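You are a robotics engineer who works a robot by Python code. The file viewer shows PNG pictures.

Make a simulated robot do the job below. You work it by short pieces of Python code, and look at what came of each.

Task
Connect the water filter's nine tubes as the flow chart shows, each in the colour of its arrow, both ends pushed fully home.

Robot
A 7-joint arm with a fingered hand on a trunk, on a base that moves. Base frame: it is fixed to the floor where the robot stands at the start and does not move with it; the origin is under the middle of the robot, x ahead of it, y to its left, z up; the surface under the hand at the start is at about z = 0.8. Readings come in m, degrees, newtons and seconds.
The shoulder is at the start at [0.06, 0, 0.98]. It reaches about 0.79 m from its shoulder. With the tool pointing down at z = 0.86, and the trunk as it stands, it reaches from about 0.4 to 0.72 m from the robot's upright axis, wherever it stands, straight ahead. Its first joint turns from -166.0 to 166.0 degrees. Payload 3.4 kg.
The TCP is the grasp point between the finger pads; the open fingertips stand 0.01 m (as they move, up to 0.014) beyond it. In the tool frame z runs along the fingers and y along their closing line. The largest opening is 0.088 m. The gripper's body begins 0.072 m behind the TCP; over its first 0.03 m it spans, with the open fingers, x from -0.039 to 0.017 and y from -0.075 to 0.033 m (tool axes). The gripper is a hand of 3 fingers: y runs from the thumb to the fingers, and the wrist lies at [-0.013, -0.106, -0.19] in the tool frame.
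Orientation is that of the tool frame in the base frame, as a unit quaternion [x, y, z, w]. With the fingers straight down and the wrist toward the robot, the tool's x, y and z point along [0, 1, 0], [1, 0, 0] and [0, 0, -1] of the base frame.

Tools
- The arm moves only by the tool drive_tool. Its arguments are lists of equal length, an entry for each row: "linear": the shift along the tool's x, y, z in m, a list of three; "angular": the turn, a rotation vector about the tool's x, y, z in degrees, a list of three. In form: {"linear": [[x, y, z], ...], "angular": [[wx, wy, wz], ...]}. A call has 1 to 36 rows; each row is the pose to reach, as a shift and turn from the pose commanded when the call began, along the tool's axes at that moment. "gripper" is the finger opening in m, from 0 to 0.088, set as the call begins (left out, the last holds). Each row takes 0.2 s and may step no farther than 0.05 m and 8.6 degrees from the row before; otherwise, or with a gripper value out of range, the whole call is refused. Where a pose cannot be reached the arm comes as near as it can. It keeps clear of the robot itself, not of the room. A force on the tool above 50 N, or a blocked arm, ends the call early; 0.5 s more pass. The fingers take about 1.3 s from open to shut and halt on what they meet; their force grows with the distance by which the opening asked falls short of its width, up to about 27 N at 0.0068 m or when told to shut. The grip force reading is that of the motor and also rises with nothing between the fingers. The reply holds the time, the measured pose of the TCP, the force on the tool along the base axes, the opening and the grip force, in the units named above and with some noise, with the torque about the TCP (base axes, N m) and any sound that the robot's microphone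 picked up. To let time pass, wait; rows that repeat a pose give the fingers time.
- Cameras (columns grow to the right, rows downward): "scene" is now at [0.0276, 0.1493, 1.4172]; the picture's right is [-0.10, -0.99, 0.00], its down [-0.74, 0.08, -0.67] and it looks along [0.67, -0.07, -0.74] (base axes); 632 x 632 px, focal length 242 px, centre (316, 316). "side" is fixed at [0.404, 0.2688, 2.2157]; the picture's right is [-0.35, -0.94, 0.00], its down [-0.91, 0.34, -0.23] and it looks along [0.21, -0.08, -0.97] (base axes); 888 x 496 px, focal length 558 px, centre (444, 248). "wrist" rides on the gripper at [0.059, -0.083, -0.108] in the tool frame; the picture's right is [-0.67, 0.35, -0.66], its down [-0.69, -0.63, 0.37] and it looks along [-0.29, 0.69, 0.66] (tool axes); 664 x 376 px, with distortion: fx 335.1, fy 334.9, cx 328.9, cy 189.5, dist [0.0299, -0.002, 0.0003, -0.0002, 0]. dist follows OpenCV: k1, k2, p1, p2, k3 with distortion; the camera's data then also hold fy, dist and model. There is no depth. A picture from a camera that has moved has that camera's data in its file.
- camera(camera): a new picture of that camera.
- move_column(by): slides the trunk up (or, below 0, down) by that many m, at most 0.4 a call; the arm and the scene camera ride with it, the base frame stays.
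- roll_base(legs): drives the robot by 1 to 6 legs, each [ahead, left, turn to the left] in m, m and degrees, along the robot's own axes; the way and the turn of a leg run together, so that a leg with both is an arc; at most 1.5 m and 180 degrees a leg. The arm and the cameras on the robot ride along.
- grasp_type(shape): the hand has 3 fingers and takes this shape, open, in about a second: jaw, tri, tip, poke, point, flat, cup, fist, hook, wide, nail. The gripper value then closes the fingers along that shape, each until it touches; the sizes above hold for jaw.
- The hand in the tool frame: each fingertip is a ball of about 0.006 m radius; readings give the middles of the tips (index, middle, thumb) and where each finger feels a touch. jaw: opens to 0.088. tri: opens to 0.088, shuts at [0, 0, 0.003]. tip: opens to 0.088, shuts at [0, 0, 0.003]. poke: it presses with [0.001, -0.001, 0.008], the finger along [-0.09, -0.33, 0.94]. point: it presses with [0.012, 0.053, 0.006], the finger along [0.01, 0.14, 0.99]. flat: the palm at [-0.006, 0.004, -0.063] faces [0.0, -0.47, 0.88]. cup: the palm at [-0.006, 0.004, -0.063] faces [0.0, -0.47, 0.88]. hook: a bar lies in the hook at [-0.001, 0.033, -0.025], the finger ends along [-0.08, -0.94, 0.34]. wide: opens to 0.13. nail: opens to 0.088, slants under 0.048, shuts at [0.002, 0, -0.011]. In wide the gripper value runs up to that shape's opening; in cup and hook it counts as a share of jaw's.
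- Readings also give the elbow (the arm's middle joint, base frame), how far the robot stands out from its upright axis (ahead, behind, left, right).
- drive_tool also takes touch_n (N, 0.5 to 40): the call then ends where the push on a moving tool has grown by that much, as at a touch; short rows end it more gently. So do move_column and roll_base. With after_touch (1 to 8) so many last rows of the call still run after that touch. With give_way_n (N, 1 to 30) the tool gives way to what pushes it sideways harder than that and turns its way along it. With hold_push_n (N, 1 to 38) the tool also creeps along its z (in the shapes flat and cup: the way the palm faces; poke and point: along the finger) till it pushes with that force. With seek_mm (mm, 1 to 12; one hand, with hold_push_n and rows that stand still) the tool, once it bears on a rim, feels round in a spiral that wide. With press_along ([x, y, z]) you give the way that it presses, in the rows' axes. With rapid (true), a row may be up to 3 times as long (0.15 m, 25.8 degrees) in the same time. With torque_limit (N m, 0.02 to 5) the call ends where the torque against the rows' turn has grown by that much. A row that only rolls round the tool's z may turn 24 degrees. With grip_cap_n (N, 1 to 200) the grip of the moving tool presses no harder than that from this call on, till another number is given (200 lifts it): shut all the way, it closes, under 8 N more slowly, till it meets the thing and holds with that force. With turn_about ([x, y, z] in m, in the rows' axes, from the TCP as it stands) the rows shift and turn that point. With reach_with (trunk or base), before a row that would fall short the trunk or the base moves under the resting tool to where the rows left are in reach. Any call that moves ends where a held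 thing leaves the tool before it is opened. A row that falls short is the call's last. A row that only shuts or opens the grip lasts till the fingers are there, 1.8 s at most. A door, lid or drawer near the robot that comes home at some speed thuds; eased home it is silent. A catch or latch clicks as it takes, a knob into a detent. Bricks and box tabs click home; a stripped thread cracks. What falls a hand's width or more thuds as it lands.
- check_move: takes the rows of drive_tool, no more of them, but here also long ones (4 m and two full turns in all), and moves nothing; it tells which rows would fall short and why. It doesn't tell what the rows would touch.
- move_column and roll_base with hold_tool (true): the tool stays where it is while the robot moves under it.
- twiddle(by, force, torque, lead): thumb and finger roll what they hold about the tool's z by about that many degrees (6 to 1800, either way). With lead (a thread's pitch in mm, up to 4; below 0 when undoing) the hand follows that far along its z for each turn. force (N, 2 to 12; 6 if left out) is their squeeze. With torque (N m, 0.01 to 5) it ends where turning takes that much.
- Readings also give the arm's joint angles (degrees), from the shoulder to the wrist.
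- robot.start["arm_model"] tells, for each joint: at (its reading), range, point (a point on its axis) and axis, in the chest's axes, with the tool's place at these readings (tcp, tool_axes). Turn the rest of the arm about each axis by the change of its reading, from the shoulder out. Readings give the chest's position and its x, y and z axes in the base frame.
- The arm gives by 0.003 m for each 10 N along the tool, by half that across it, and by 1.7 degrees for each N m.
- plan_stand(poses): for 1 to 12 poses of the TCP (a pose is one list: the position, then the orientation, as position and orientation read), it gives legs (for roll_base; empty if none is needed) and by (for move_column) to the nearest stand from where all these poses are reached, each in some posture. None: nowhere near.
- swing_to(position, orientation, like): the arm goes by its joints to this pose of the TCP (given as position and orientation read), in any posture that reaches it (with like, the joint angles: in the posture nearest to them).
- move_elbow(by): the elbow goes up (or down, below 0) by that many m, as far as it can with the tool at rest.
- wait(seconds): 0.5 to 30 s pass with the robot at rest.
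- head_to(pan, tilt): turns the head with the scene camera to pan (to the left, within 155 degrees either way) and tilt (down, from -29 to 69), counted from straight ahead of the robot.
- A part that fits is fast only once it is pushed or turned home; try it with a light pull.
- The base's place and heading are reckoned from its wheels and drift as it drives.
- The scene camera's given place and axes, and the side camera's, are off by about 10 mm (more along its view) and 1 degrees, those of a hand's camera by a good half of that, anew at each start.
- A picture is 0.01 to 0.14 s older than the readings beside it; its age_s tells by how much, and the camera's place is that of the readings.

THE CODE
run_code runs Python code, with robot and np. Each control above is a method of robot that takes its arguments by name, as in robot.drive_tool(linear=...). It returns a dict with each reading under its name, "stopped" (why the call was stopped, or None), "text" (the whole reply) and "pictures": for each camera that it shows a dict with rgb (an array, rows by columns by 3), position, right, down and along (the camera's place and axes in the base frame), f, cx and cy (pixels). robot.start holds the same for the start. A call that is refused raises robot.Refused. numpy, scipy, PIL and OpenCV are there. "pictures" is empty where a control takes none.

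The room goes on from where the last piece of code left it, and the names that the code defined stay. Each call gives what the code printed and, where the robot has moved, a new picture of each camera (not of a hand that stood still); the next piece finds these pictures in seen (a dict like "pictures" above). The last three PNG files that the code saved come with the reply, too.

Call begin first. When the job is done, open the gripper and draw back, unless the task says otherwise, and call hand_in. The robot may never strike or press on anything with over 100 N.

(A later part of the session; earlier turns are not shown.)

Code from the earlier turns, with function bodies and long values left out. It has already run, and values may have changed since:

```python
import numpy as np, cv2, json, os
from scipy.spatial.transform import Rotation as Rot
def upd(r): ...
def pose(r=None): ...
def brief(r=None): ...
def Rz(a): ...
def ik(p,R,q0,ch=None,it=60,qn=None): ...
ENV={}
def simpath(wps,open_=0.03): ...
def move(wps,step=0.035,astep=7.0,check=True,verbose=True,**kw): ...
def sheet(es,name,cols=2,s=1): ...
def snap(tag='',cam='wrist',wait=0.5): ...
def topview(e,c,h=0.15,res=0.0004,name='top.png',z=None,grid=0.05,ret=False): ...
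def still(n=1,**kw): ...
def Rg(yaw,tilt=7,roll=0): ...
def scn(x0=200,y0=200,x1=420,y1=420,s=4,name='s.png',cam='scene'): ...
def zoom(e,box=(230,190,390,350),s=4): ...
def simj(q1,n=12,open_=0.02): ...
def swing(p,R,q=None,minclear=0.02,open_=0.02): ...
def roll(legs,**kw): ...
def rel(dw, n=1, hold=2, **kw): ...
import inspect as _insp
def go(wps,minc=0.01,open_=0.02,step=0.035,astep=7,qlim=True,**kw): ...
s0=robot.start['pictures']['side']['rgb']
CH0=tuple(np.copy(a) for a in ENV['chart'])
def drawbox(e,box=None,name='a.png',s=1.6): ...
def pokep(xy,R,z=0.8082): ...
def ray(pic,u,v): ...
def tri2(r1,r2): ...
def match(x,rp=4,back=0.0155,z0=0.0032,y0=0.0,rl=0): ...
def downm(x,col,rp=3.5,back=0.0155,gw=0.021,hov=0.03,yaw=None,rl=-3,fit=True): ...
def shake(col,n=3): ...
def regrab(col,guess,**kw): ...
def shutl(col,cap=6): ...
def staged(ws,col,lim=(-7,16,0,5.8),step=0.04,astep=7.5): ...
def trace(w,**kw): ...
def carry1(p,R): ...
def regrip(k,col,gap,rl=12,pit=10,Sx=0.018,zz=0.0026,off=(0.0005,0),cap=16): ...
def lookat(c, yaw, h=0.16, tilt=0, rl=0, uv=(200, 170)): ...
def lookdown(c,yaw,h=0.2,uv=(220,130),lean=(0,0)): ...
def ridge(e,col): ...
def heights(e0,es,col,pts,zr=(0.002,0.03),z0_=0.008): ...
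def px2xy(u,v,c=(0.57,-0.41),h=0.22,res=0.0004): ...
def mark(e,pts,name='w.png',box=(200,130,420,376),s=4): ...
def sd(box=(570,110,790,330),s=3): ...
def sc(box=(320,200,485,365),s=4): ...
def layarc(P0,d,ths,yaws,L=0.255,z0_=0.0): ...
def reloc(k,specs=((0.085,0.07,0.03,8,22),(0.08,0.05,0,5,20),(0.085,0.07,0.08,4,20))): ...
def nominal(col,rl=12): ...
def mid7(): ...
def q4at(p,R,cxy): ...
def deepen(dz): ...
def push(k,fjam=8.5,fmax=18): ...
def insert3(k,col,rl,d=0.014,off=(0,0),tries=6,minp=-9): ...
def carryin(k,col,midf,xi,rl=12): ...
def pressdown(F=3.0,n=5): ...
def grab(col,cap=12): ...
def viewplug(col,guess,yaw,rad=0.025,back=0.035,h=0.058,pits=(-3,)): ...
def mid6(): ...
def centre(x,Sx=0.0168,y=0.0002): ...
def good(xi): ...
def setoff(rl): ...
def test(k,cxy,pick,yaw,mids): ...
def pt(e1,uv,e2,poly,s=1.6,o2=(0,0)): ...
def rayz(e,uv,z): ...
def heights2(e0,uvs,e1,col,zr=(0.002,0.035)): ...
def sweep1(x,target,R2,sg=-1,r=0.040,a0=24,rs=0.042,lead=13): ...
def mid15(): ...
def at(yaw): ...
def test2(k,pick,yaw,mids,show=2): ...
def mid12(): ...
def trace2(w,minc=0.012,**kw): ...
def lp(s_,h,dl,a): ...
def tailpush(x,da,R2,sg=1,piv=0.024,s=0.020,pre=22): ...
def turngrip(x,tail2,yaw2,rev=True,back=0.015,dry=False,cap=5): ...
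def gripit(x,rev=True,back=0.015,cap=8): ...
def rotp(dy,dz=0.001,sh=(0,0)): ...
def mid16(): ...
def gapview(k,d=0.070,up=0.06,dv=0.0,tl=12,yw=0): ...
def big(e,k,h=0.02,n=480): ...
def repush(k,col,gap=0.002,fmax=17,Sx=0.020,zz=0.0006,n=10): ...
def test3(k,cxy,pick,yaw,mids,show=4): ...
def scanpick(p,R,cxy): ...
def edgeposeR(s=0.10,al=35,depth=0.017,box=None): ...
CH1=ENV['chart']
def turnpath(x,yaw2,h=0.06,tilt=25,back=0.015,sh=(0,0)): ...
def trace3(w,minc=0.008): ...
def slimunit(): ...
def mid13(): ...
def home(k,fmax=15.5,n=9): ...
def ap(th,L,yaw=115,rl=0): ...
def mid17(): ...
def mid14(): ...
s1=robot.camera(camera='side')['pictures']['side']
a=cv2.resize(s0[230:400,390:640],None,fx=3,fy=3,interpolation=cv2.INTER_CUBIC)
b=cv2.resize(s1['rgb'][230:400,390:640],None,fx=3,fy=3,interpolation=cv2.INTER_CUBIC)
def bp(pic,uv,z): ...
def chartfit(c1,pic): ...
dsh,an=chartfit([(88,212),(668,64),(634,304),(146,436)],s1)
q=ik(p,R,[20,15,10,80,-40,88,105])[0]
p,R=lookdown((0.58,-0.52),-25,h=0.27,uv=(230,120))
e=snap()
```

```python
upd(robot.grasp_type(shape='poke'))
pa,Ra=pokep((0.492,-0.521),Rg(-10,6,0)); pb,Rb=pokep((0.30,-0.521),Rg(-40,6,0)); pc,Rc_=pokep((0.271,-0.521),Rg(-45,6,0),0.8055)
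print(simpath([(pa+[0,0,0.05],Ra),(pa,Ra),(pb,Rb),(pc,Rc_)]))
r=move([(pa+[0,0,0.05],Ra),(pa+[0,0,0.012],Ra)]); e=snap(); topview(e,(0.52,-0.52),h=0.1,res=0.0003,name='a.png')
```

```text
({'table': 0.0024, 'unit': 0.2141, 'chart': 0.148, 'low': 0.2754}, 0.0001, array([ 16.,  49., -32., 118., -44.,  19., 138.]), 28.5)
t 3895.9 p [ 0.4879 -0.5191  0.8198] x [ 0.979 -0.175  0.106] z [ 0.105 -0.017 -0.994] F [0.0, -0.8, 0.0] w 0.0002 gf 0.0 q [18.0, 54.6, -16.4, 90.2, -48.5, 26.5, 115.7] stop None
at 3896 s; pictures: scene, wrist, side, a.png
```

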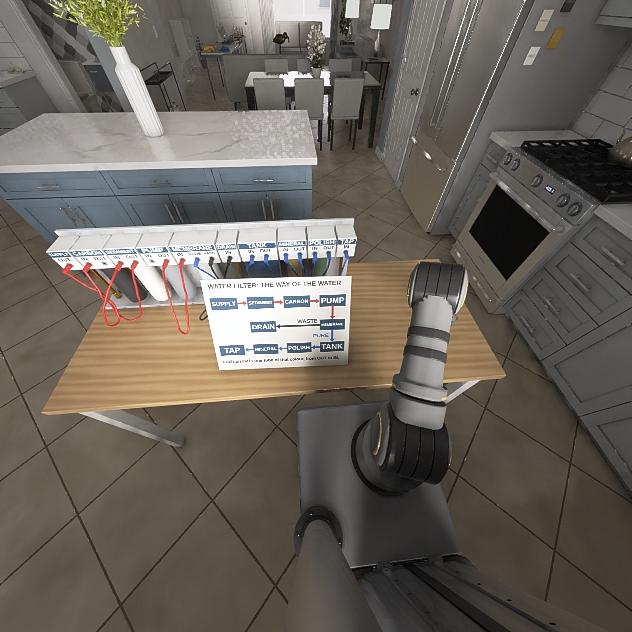

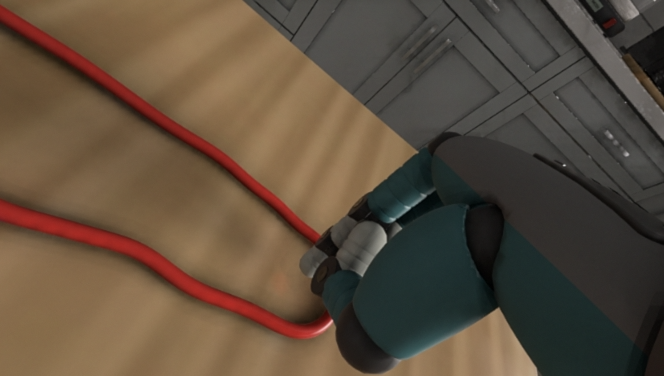

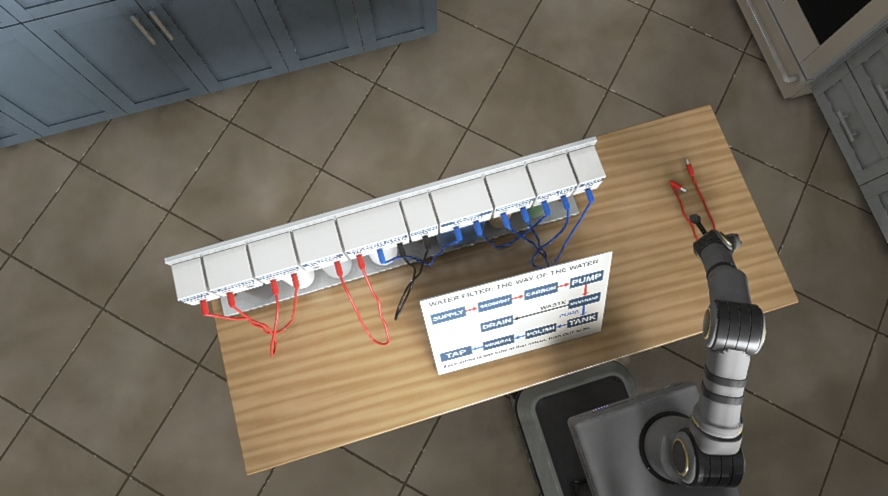

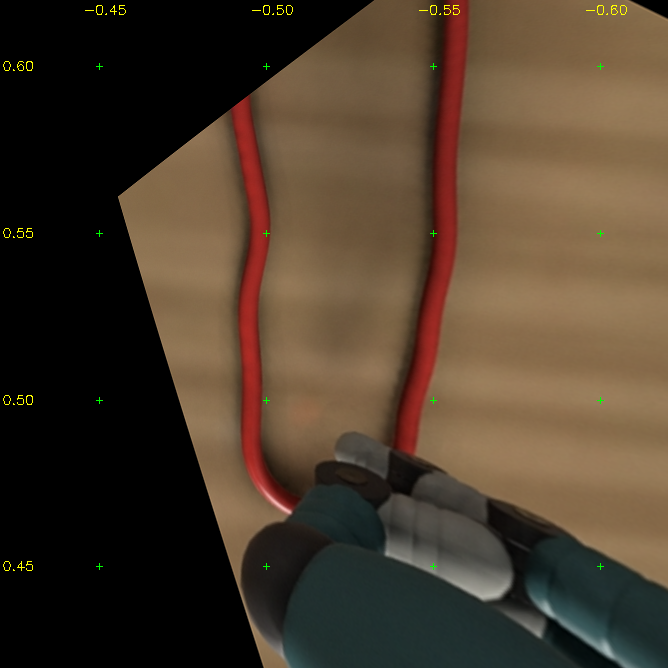

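```python
pa,Ra=pokep((0.488,-0.518),Rg(-10,6,0))
r=move([(pa,Ra)],step=0.003,touch_n=2.5); print(r.get('touch'))
if r['stopped']: rel([0,0,0.0008],1,0)
ims=[]
for x_,yw in ((0.42,-20),(0.33,-36)):
    r=move([pokep((x_,-0.518),Rg(yw,6,0))],step=0.012); ims.append(snap()['pic']['rgb'])
sheet(ims,'a.png',2); e=snap(); topview(e,(0.36,-0.52),h=0.12,res=0.0004,name='b.png')
```

```text
t 3897.7 p [ 0.4867 -0.5203  0.8106] x [ 0.98  -0.167  0.106] z [ 0.105 -0.017 -0.994] F [0.6, 0.1, -0.3] w 0.0002 gf 0.2 q [17.6, 56.1, -17.2, 90.1, -49.0, 25.0, 116.6] stop None
None
t 3899.3 p [ 0.4177 -0.5171  0.8104] x [ 0.934 -0.341  0.102] z [ 0.095 -0.037 -0.995] F [2.4, -1.0, 2.8] w 0.0002 gf 0.1 q [15.1, 51.7, -22.4, 102.3, -50.3, 23.4, 127.3] stop None
t 3902.5 p [ 0.3268 -0.52    0.8125] x [ 0.804 -0.586  0.106] z [ 0.088 -0.06  -0.994] F [-0.5, -0.1, 0.1] w 0.0002 gf 0.0 q [16.1, 48.3, -27.2, 113.3, -48.7, 22.6, 136.6] stop None
at 3904 s; pictures: scene, wrist, side, a.png, b.png
```

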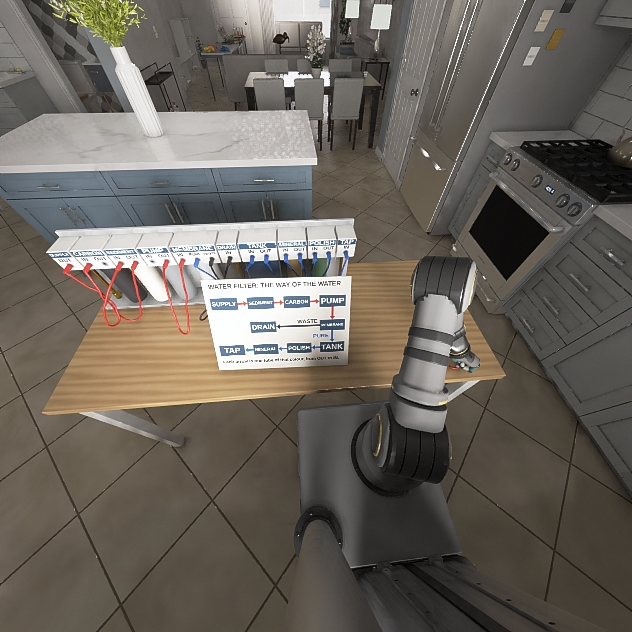

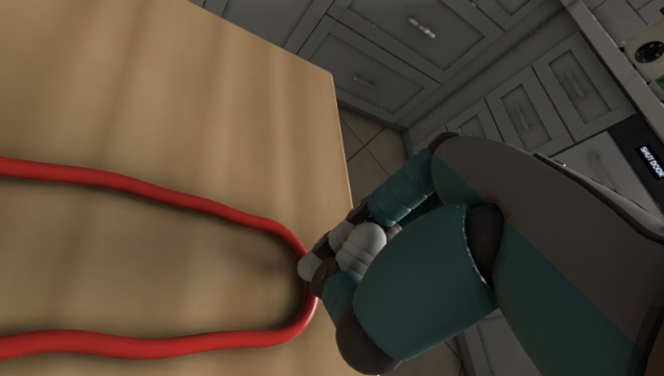

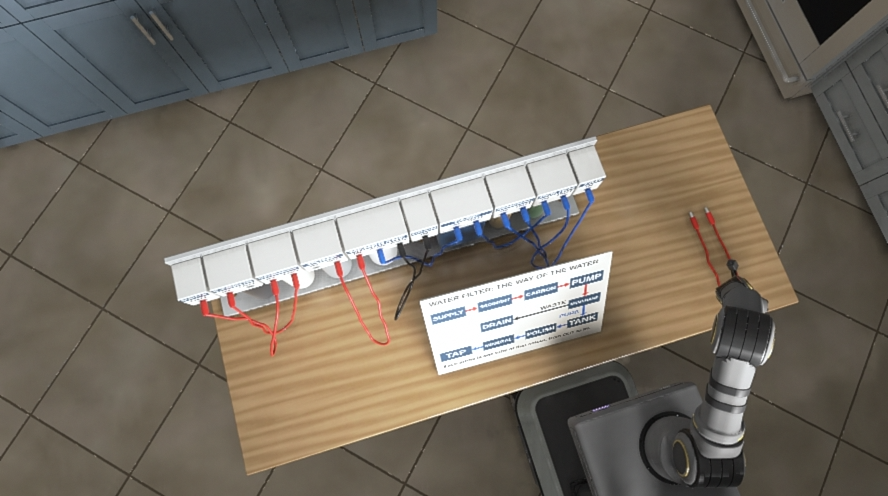

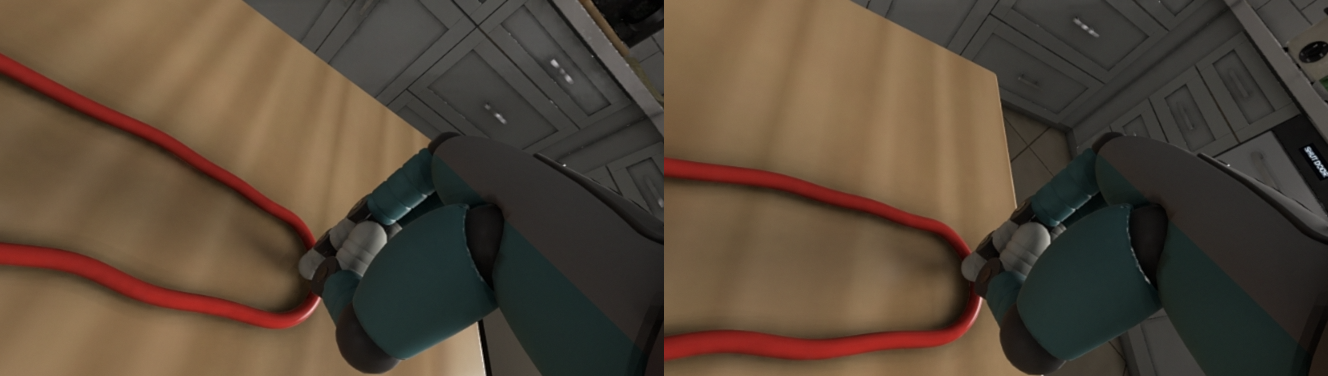

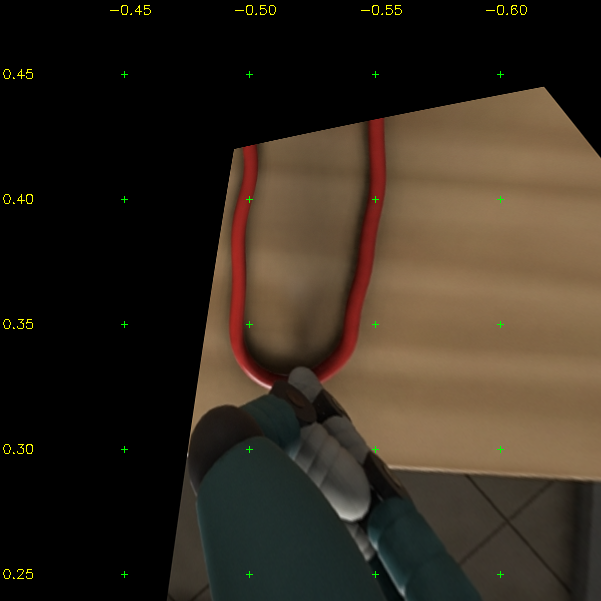

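```python
R=Rg(-36,6,0)
move([pokep((0.333,-0.517),R,0.812),pokep((0.342,-0.517),R,0.811)],step=0.006,verbose=False)
r=move([pokep((0.342,-0.517),R,0.805)],step=0.0015,touch_n=2.0)
if r['stopped']: rel([0,0,0.0008],1,0)
zc=pose()[0][2]-0.0021; print('z tip',zc)
r=move([pokep((0.295,-0.517),Rg(-40,6,0),zc),pokep((0.285,-0.517),Rg(-42,6,0),zc-0.001),pokep((0.276,-0.517),Rg(-43,6,0),0.8050)],step=0.008)
e=snap(); topview(e,(0.31,-0.52),h=0.1,res=0.0003,name='b.png')
```

```text
t 3906.2 p [ 0.3419 -0.5164  0.8074] x [ 0.805 -0.585  0.101] z [ 0.081 -0.06  -0.995] F [1.0, -0.1, 2.1] w 0.0002 gf 0.1 q [16.1, 49.7, -25.6, 110.5, -46.9, 25.0, 135.8] stop stopped in row 4: the force on the tool changed by as much as was asked; the commanded pose now lies on the row's line, as far along as the tool got
z tip 0.8053
t 3909.7 p [ 0.2728 -0.516   0.8066] x [ 0.731 -0.673  0.109] z [ 0.08  -0.074 -0.994] F [-0.2, -1.0, 0.1] w 0.0002 gf 0.0 q [14.9, 49.0, -32.9, 119.6, -47.6, 17.9, 140.3] stop None
at 3911 s; pictures: scene, wrist, side, b.png
```

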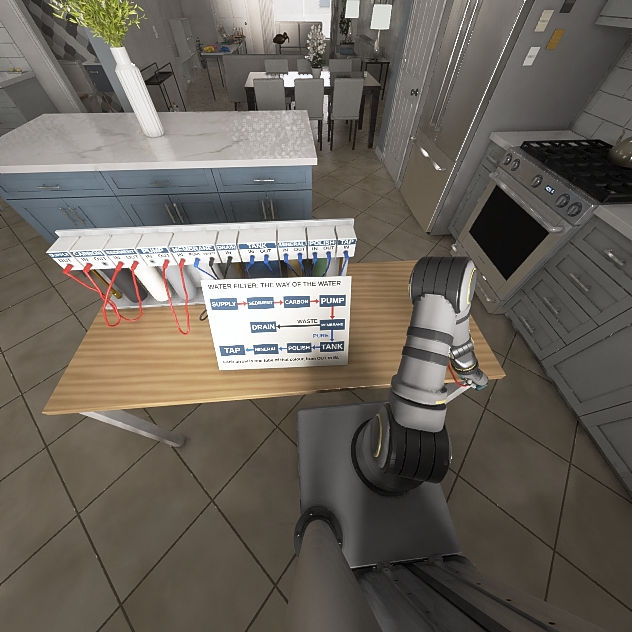

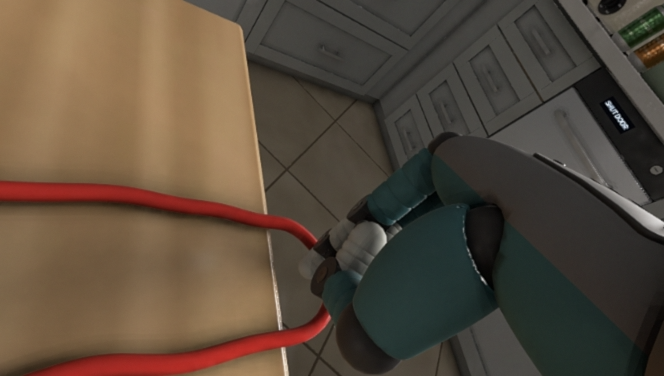

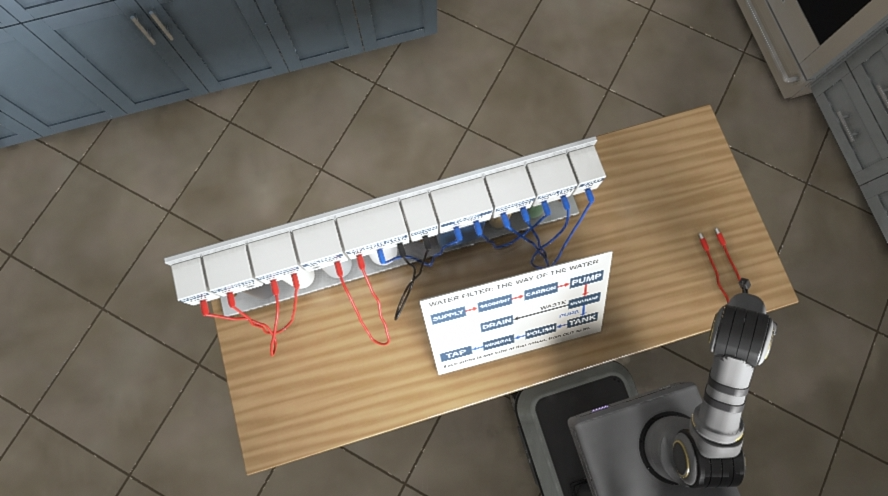

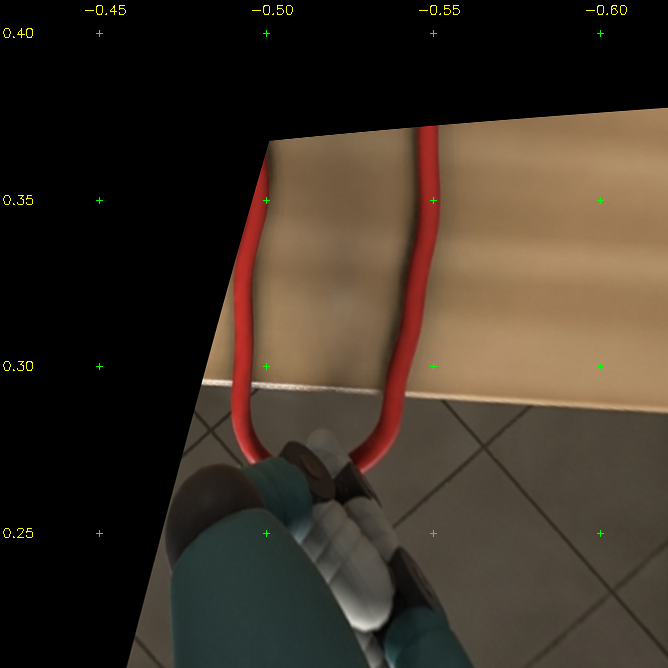

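```python
R=Rg(-43,6,0)
move([pokep((0.281,-0.516),R,0.806),pokep((0.281,-0.516),R,0.845)],step=0.01,verbose=False)
upd(robot.grasp_type(shape='tip')); still(4,gripper=0.014)
RH=Rg(-84,0,0); pH=np.array([0.266,-0.515,0.802])
print(simpath([(pH+[0,0,0.04],RH),(pH,RH)],0.014))
r=move([(pH+[0,0,0.04],RH),(pH+[0,0,0.02],RH)]); e=snap(); topview(e,(0.29,-0.52),h=0.07,res=0.0002,name='b.png',z=0.803,grid=0.02); print(r.get('tips'),r['text'][-600:])
```

```text
({'table': -0.003, 'unit': 0.3278, 'chart': 0.228, 'low': 0.3904}, 0.0, array([ 32.,  55., -20.,  96., -17.,  54., 137.]), 28.3)
t 3917.4 p [ 0.2662 -0.515   0.8219] x [ 0.107 -0.994 -0.005] z [ 0.003  0.006 -1.   ] F [-0.6, -0.3, 0.5] w 0.0119 gf 0.1 q [31.3, 51.9, -20.6, 97.1, -16.9, 55.8, 135.5] stop None
None [0.0, -0.03, 0.03]
width: 0.0119
finger_force: 0.1
shape: tip
fingertips: [[0.0011, 0.0118, 0.004], [-0.0064, -0.0035, -0.0395], [0.0002, -0.0138, 0.0036]]
joint angles: [31.3, 51.9, -20.6, 97.1, -16.9, 55.8, 135.5]
elbow: [0.287, -0.3015, 1.2432]
joints allow a turn about the tool's z of: [100.0, -360.0]
trunk travel left (down, up): [-0.582, 0.008]
robot x, y, heading: [0.0523, -0.1618, -3.2]
stands out: [0.399, 0.276, 0.276, 0.402]
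chest position: [0.0486, -0.1603, 1.1085]
chest axes: [[0.9985, -0.0541, 0.0002], [0.0541, 0.9985, 0.0001], [-0.0002, -0.0001, 1.0]]
head pan, tilt: [-5.0, 54.9]
at 3918 s; pictures: scene, wrist, side, b.png
```

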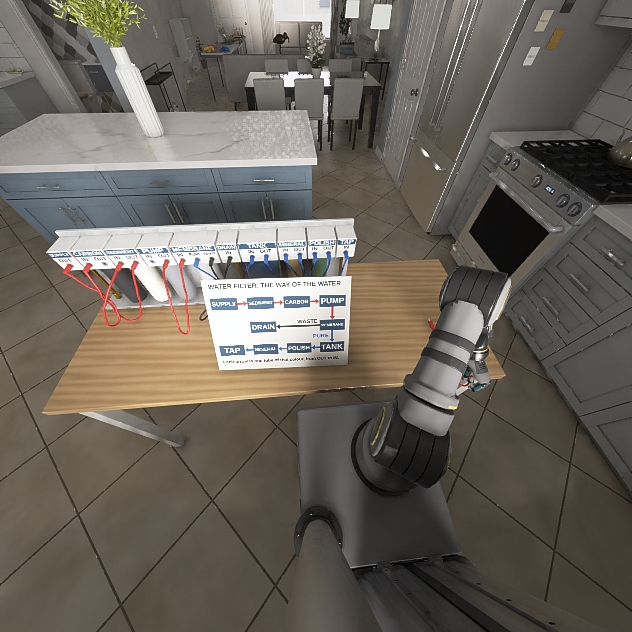

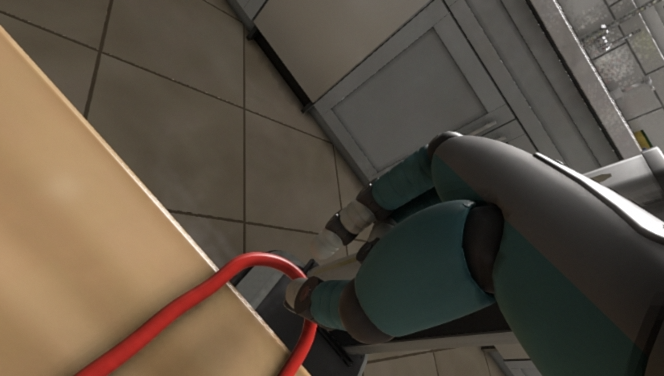

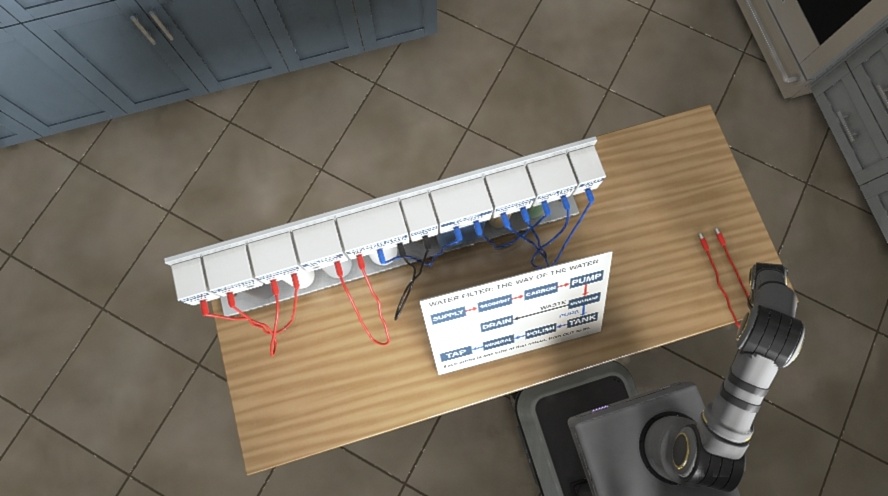

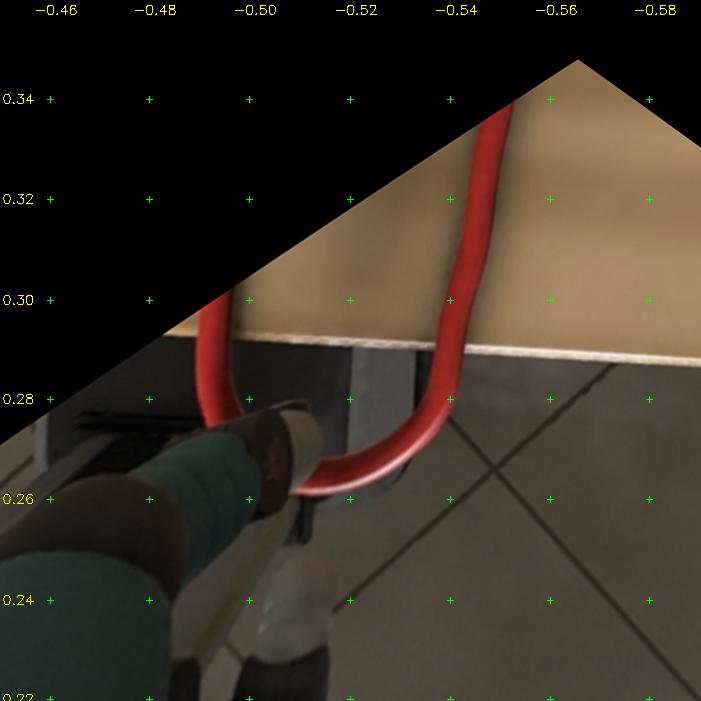

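```python
RH=Rg(-88,0,0); pH=np.array([0.2635,-0.5145,0.802])
move([(pH+[0,0,0.016],RH)],verbose=False)
r=move([(pH,RH)],step=0.004,touch_n=3); e0=snap()
r=still(4,gripper=0,grip_cap_n=6); print(r.get('touch'),r['width'],r['finger_force']); e1=snap()
r=rel([0.0,0,0.02],3,1); print(r.get('touch'),r['width'],r['finger_force']); e2=snap()
sheet([zoom(e_,(200,150,420,376),2) for e_ in (e0,e1,e2)],'a.png',3)
```

```text
t 3920.0 p [ 0.2651 -0.5155  0.8021] x [ 0.031 -1.     0.004] z [ 0.001 -0.004 -1.   ] F [-0.1, -0.8, -0.7] w 0.0119 gf 0.1 q [32.4, 56.0, -20.5, 93.9, -14.3, 56.3, 138.0] stop None
None 0.0 6.2
None 0.0 5.9
at 3927 s; pictures: scene, wrist, side, a.png
```

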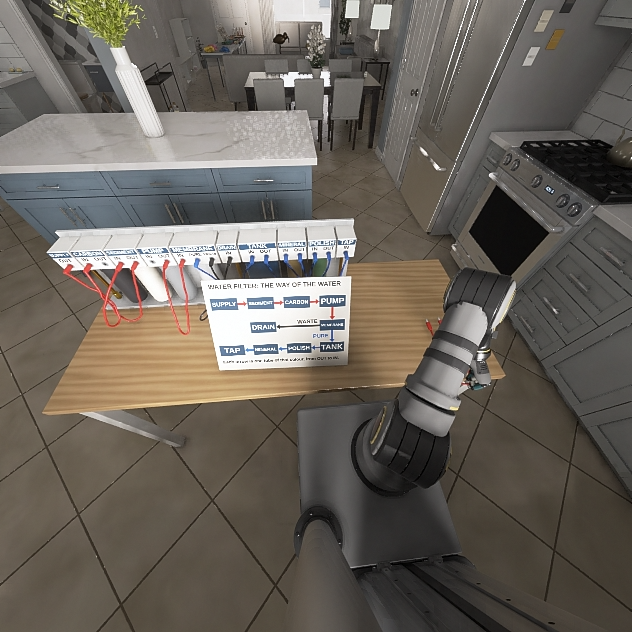

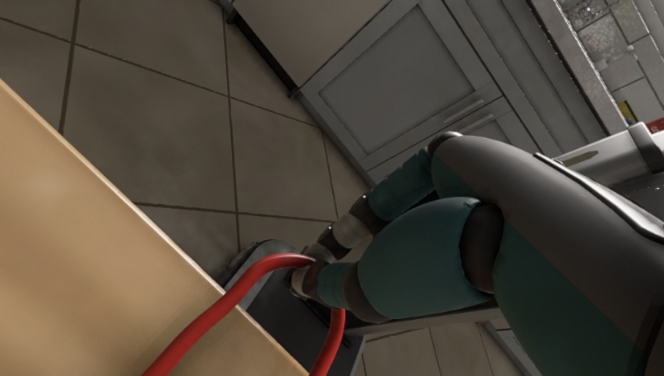

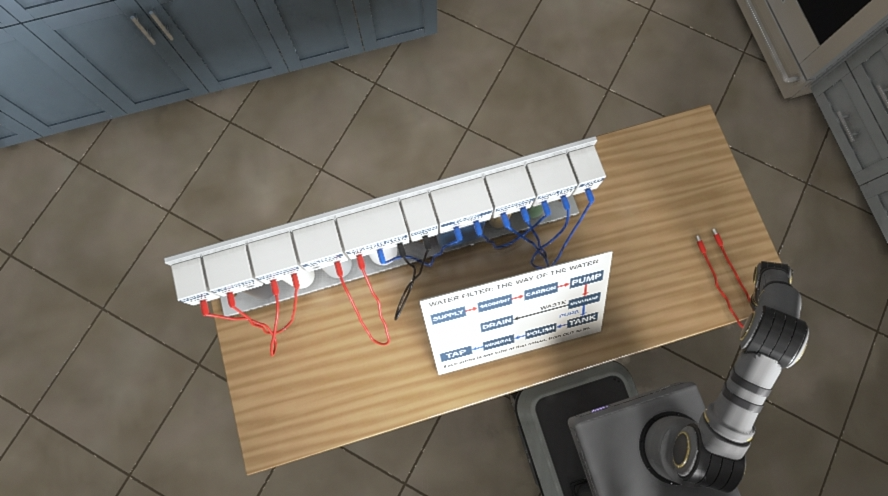

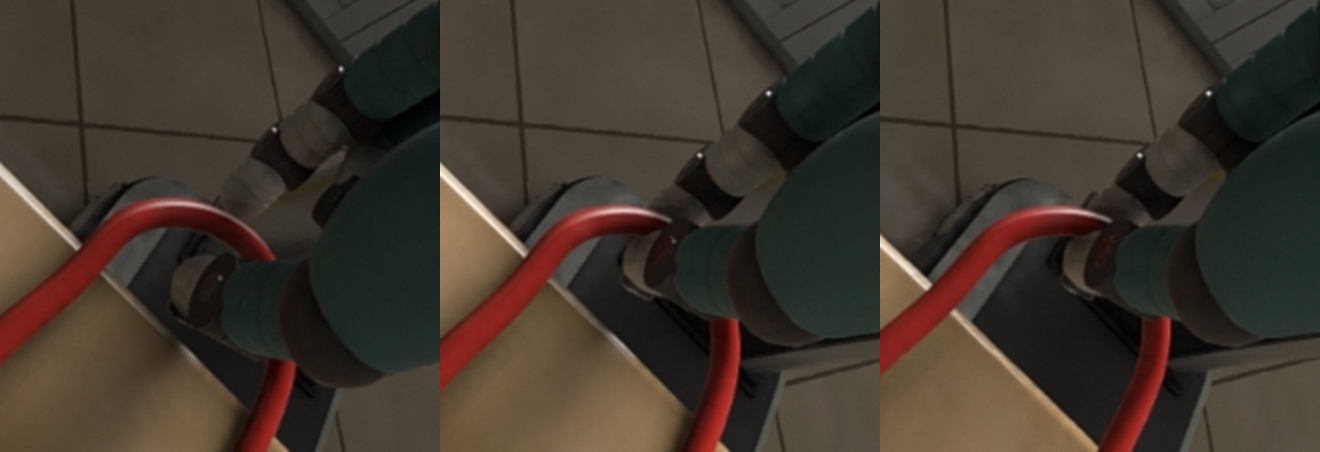

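```python
tl=np.array([0.487,-0.522,0.806]); p,R=pose()
w=[]
for a in np.arange(15,91,7.5):
    rr=0.222+0.018*a/90; w.append((tl+rr*np.array([-np.cos(np.radians(a)),0.02*np.cos(np.radians(a)),np.sin(np.radians(a))]),Rg(-88+20*a/90,0,0)))
w.append((np.array([0.495,-0.522,1.075]),Rg(-66,0,0)));w.append((np.array([0.50,-0.522,1.11]),Rg(-65,0,0)))
print(simpath(w,0.0))
r=move(w[:6],step=0.02); i0=sd((640,150,860,370),2); e0=snap()
r=move(w[6:],step=0.015); i1=sd((640,150,860,370),2); e1=snap()
sheet([i0,i1],'a.png',2); sheet([e0,e1],'b.png',2)
```

```text
({'table': 0.0384, 'unit': 0.237, 'chart': 0.1935, 'low': 0.3374}, 0.0193, array([ 22.,  63., -40.,  19.,   0., 113., 106.]), 2.0)
t 3930.0 p [ 0.3455 -0.5186  0.9899] x [ 0.236 -0.972  0.002] z [ 0.002 -0.001 -1.   ] F [-0.4, -0.3, 0.2] w 0.0 gf 5.9 q [24.8, 36.1, -21.1, 85.2, -19.8, 80.3, 125.9] stop None
CHECK would fall short: row 15, 16, 17, 18, 19, 20, 21 (row 15: joint 6 at its end (1 is at the shoulder); short by 0.003 m and 0.0 degrees; no clear posture reaches the last pose from here; it does with the base 0.1 m ahead and 0.0 to the left; it does with the tool turned by [-10.0, -28.0, 0.0] degrees about the base axes; with reach_with the robot looks for a place from which the rows are in reach)
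fingertips at the last pose, as now bent (base frame): [[0.495, -0.525, 1.107], [0.498, -0.514, 1.16], [0.506, -0.519, 1.108]]
Traceback (most recent call last):
  File "code564", line 8, in <module>
    r=move(w[6:],step=0.015); i1=sd((640,150,860,370),2); e1=snap()
  File "code9", line 19, in move
    print('CHECK',c);raise RuntimeError('unreachable')
                     ^^^^^^^^^^^^^^^^^^^^^^^^^^^^^^^^^
RuntimeError: unreachable
at 3931 s; pictures: scene, wrist, side
```

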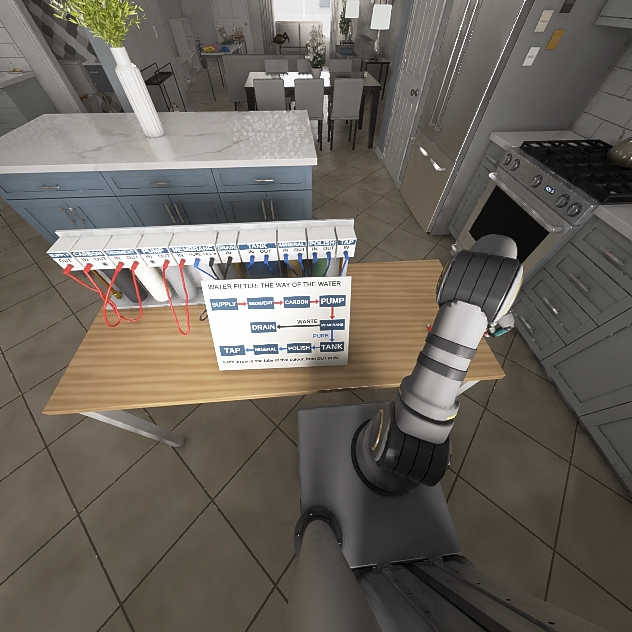

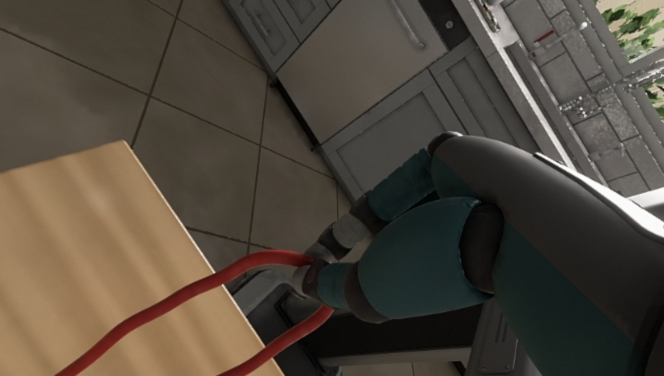

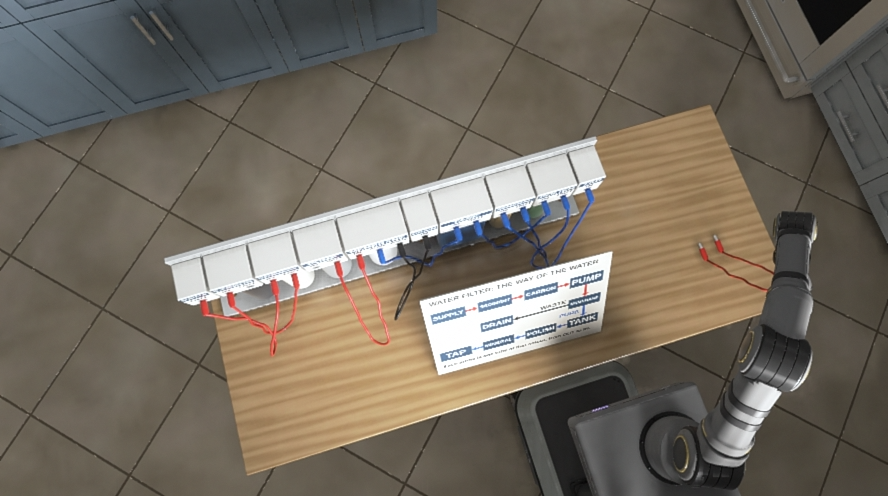

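```python
def lean(R,az,deg): return Rot.from_rotvec(np.radians(deg)*np.array([np.sin(np.radians(az)),-np.cos(np.radians(az)),0])).as_matrix()@R
w=[((0.385,-0.518,1.02),lean(Rg(-74,0,0),-40,2)),((0.43,-0.515,1.045),lean(Rg(-72,0,0),-40,6)),((0.46,-0.512,1.07),lean(Rg(-70,0,0),-40,10)),((0.47,-0.505,1.11),lean(Rg(-68,0,0),-40,12))]
print(w[-1][1][:,2]); print(simpath(w,0.0))
r=move(w,step=0.014); robot.wait(seconds=1); sheet([sd((640,150,860,370),2),sc((380,220,600,440),2)],'a.png',2)
```

```text
[ 0.1593 -0.1336 -0.9781]
({'table': 0.1997, 'unit': 0.2614, 'chart': 0.2461, 'low': 0.3654}, 0.0, array([ 19.,  39., -18.,  57., -20.,  94., 124.]), 20.8)
t 3934.3 p [ 0.4687 -0.5043  1.1089] x [ 0.358 -0.916  0.181] z [ 0.161 -0.131 -0.978] F [1.1, 1.0, -0.2] w 0.0 gf 5.8 q [18.2, 39.2, -19.6, 56.5, -19.5, 94.3, 123.8] stop None
at 3936 s; pictures: scene, wrist, side, a.png
```

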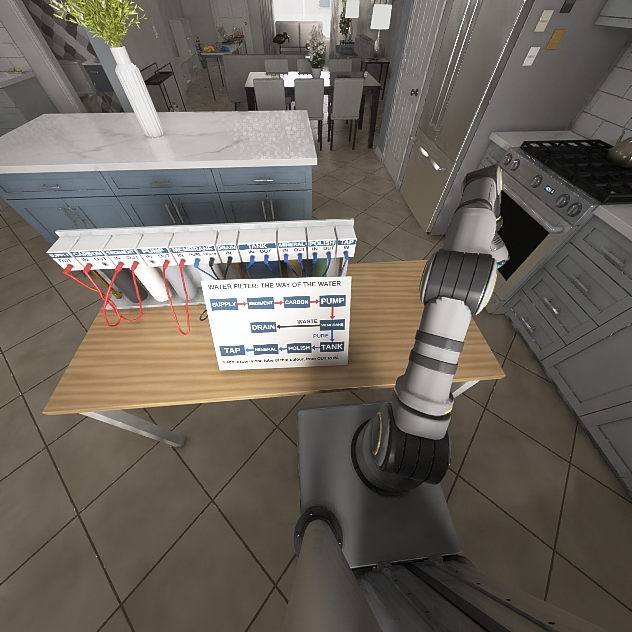

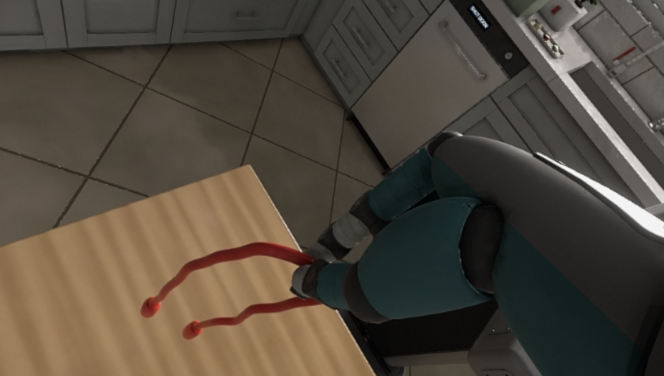

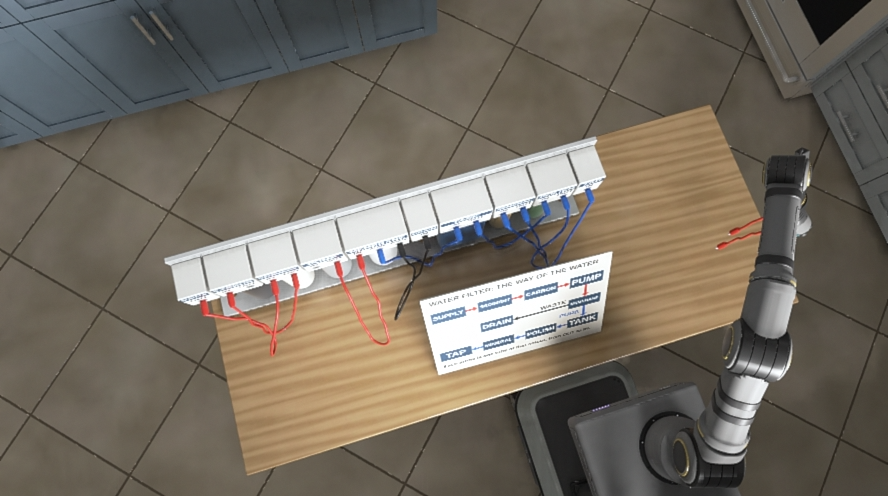

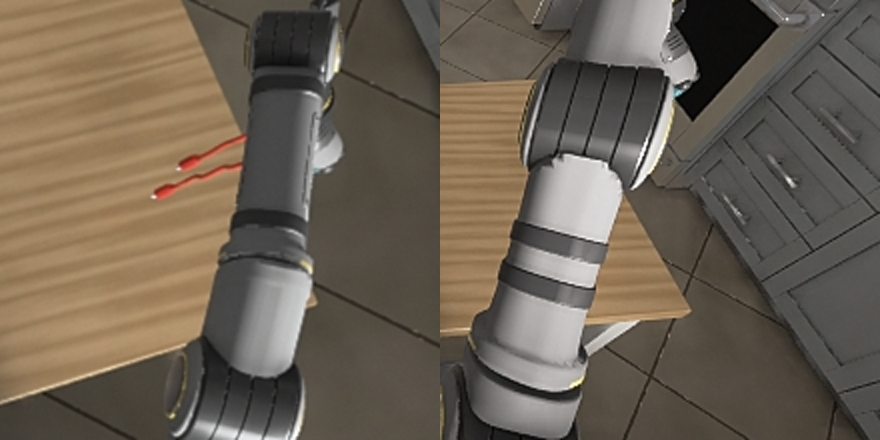

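```python
w=[((0.44,-0.45,1.16),lean(Rg(-55,0,0),-35,12)),((0.43,-0.36,1.25),lean(Rg(-30,0,0),-25,14)),((0.44,-0.25,1.295),lean(Rg(-5,0,0),-12,14)),((0.445,-0.16,1.30),lean(Rg(10,0,0),0,14))]
print(simpath(w,0.0))
r=move(w,step=0.016,astep=4); robot.wait(seconds=1); sheet([sd((480,170,700,390),2),sc((230,140,450,360),2)],'a.png',2)
```

```text
({'table': 0.308, 'unit': 0.281, 'chart': 0.2381, 'low': 0.3851}, 0.0, array([-18., -11.,   6.,  87., -40.,  96.,  98.]), 18.6)
t 3942.3 p [ 0.4468 -0.1594  1.2986] x [0.955 0.173 0.239] z [ 0.243 -0.003 -0.97 ] F [0.9, 0.4, -0.8] w 0.0 gf 5.6 q [-13.4, -9.7, 9.6, 86.2, -39.8, 95.9, 97.5] stop None
at 3944 s; pictures: scene, wrist, side, a.png
```

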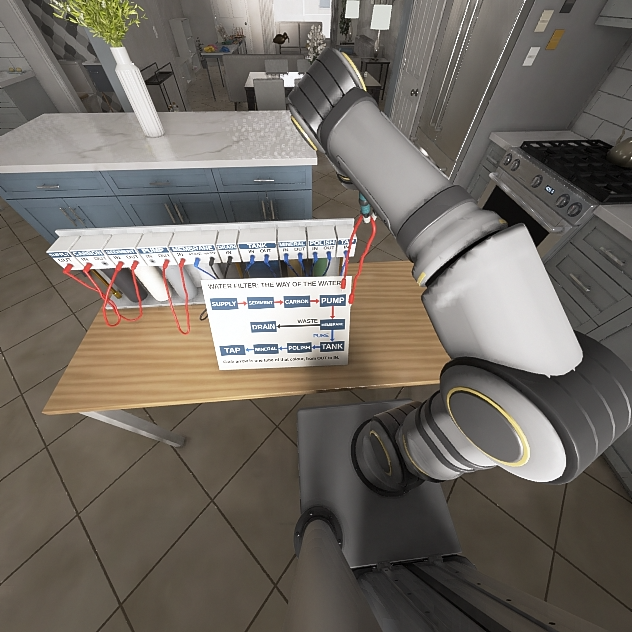

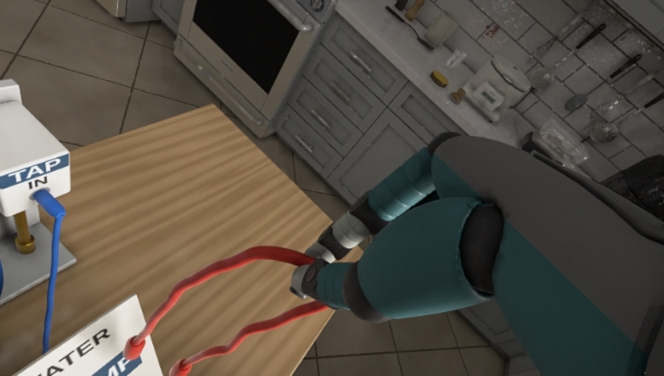

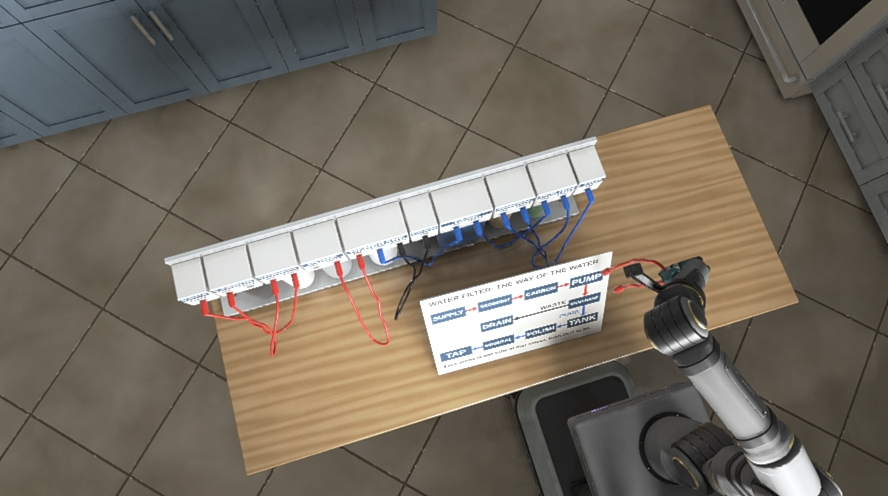

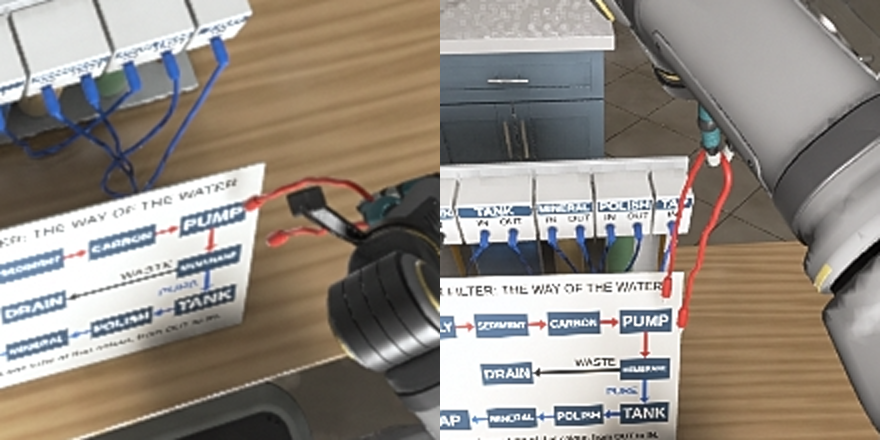

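```python
w=[((0.425,-0.16,1.31),lean(Rg(50,0,0),0,14))]
print(simpath(w,0.0)); r=move(w,step=0.016,astep=4); robot.wait(seconds=1)
roll([[0.004,0.29,0]]); i0=sc((230,140,450,360),2)
roll([[0.004,0.29,0]]); i1=sc((230,140,450,360),2)
sheet([i0,i1],'a.png',2); brief()
```

```text
({'table': 0.308, 'unit': 0.3261, 'chart': 0.2393, 'low': 0.3967}, 0.0, array([-21., -29.,   0., 103., -36.,  73.,  61.]), 22.7)
t 3946.3 p [ 0.4243 -0.1619  1.3141] x [0.622 0.767 0.158] z [ 0.242  0.003 -0.97 ] F [0.3, 0.3, -1.1] w 0.0 gf 6.8 q [-20.2, -28.3, 0.4, 101.8, -35.5, 73.4, 60.6] stop None
roll stop: None None
chest [0.0672 0.1256 1.1076] hdg -3.00
roll stop: None None
chest [0.0871 0.4058 1.1081] hdg -2.88
t 3955.0 p [0.4637 0.4048 1.312 ] x [0.62  0.77  0.151] z [ 0.241 -0.003 -0.971] F [0.1, -0.5, -0.7] w 0.0 gf 6.0 q [-20.2, -28.3, 0.5, 101.9, -35.7, 73.5, 60.6] stop None
at 3955 s; pictures: scene, wrist, side, a.png
```

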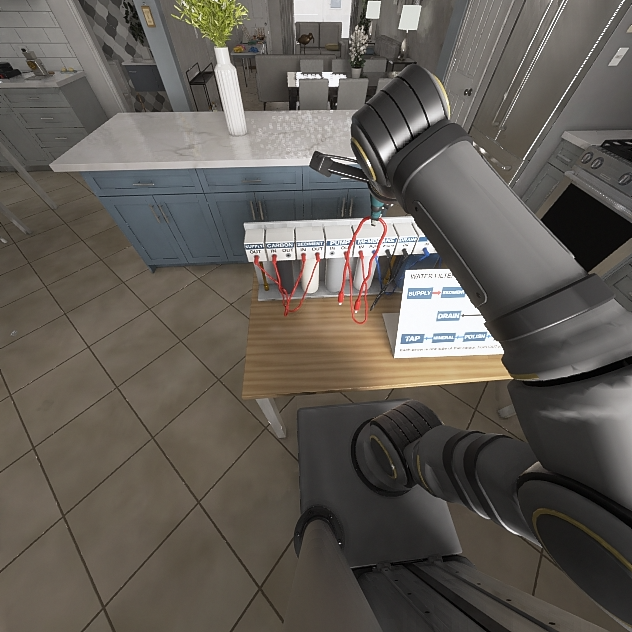

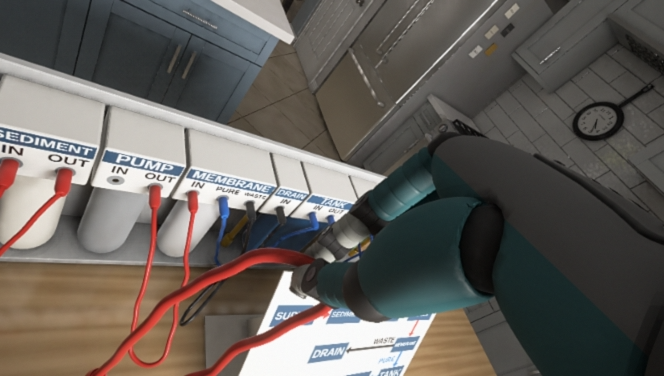

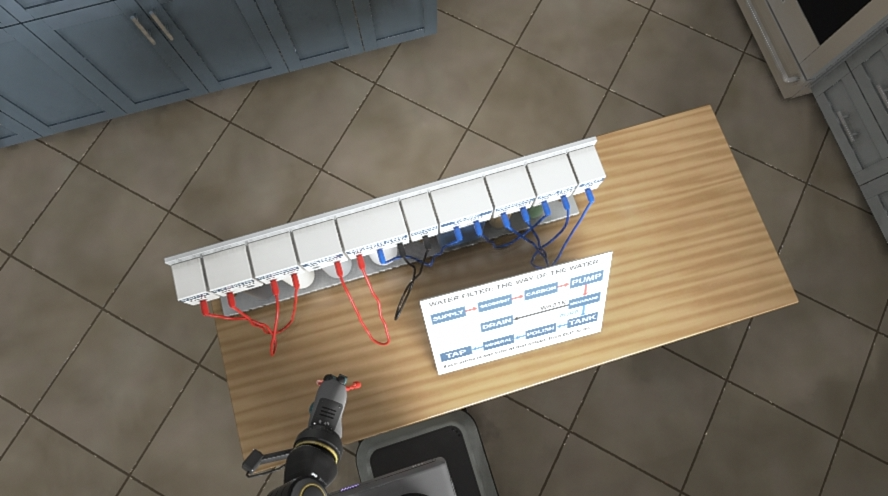

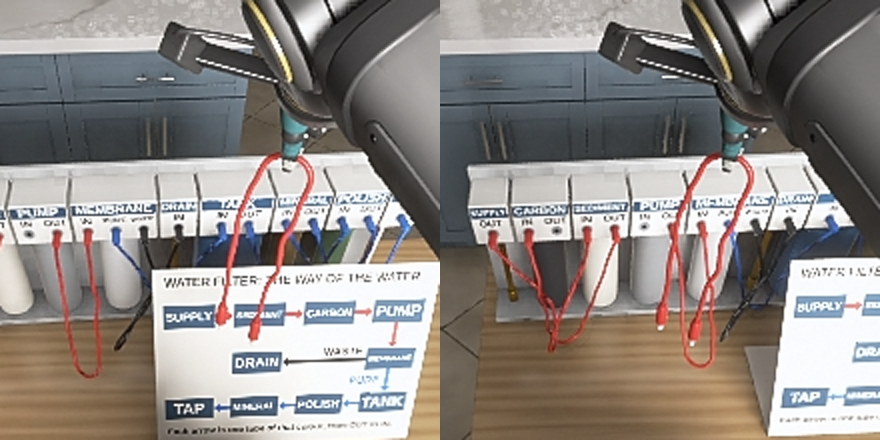

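```python
EA=snap()
w=[((0.46,0.52,1.20),lean(Rg(62,0,0),0,6))]; print(simpath(w,0.0)); r=move(w,step=0.016,astep=4); EB=snap(wait=1)
w=[((0.46,0.66,1.15),lean(Rg(66,0,0),20,4))]; print(simpath(w,0.0)); r=move(w,step=0.016,astep=4); EC=snap(wait=1)
sheet([EB,EC],'a.png',1,1.6)
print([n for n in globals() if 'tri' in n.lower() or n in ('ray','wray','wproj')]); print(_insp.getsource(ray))
```

```text
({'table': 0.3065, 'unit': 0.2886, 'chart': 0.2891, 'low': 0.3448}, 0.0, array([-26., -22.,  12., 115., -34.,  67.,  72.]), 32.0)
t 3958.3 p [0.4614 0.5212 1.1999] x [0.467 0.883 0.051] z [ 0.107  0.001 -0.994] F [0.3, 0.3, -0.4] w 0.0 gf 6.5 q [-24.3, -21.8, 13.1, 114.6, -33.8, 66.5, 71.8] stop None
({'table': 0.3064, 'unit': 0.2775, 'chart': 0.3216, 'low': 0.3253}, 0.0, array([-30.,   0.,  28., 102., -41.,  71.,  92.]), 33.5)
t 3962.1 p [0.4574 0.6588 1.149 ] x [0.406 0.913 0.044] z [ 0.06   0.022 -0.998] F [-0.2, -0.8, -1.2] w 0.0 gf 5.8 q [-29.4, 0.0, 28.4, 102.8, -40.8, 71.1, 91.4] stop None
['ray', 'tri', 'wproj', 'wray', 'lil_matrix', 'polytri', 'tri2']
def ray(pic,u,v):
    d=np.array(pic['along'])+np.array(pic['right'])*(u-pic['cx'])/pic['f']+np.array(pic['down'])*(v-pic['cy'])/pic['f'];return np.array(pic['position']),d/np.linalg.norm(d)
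at 3964 s; pictures: scene, wrist, side, a.png
```

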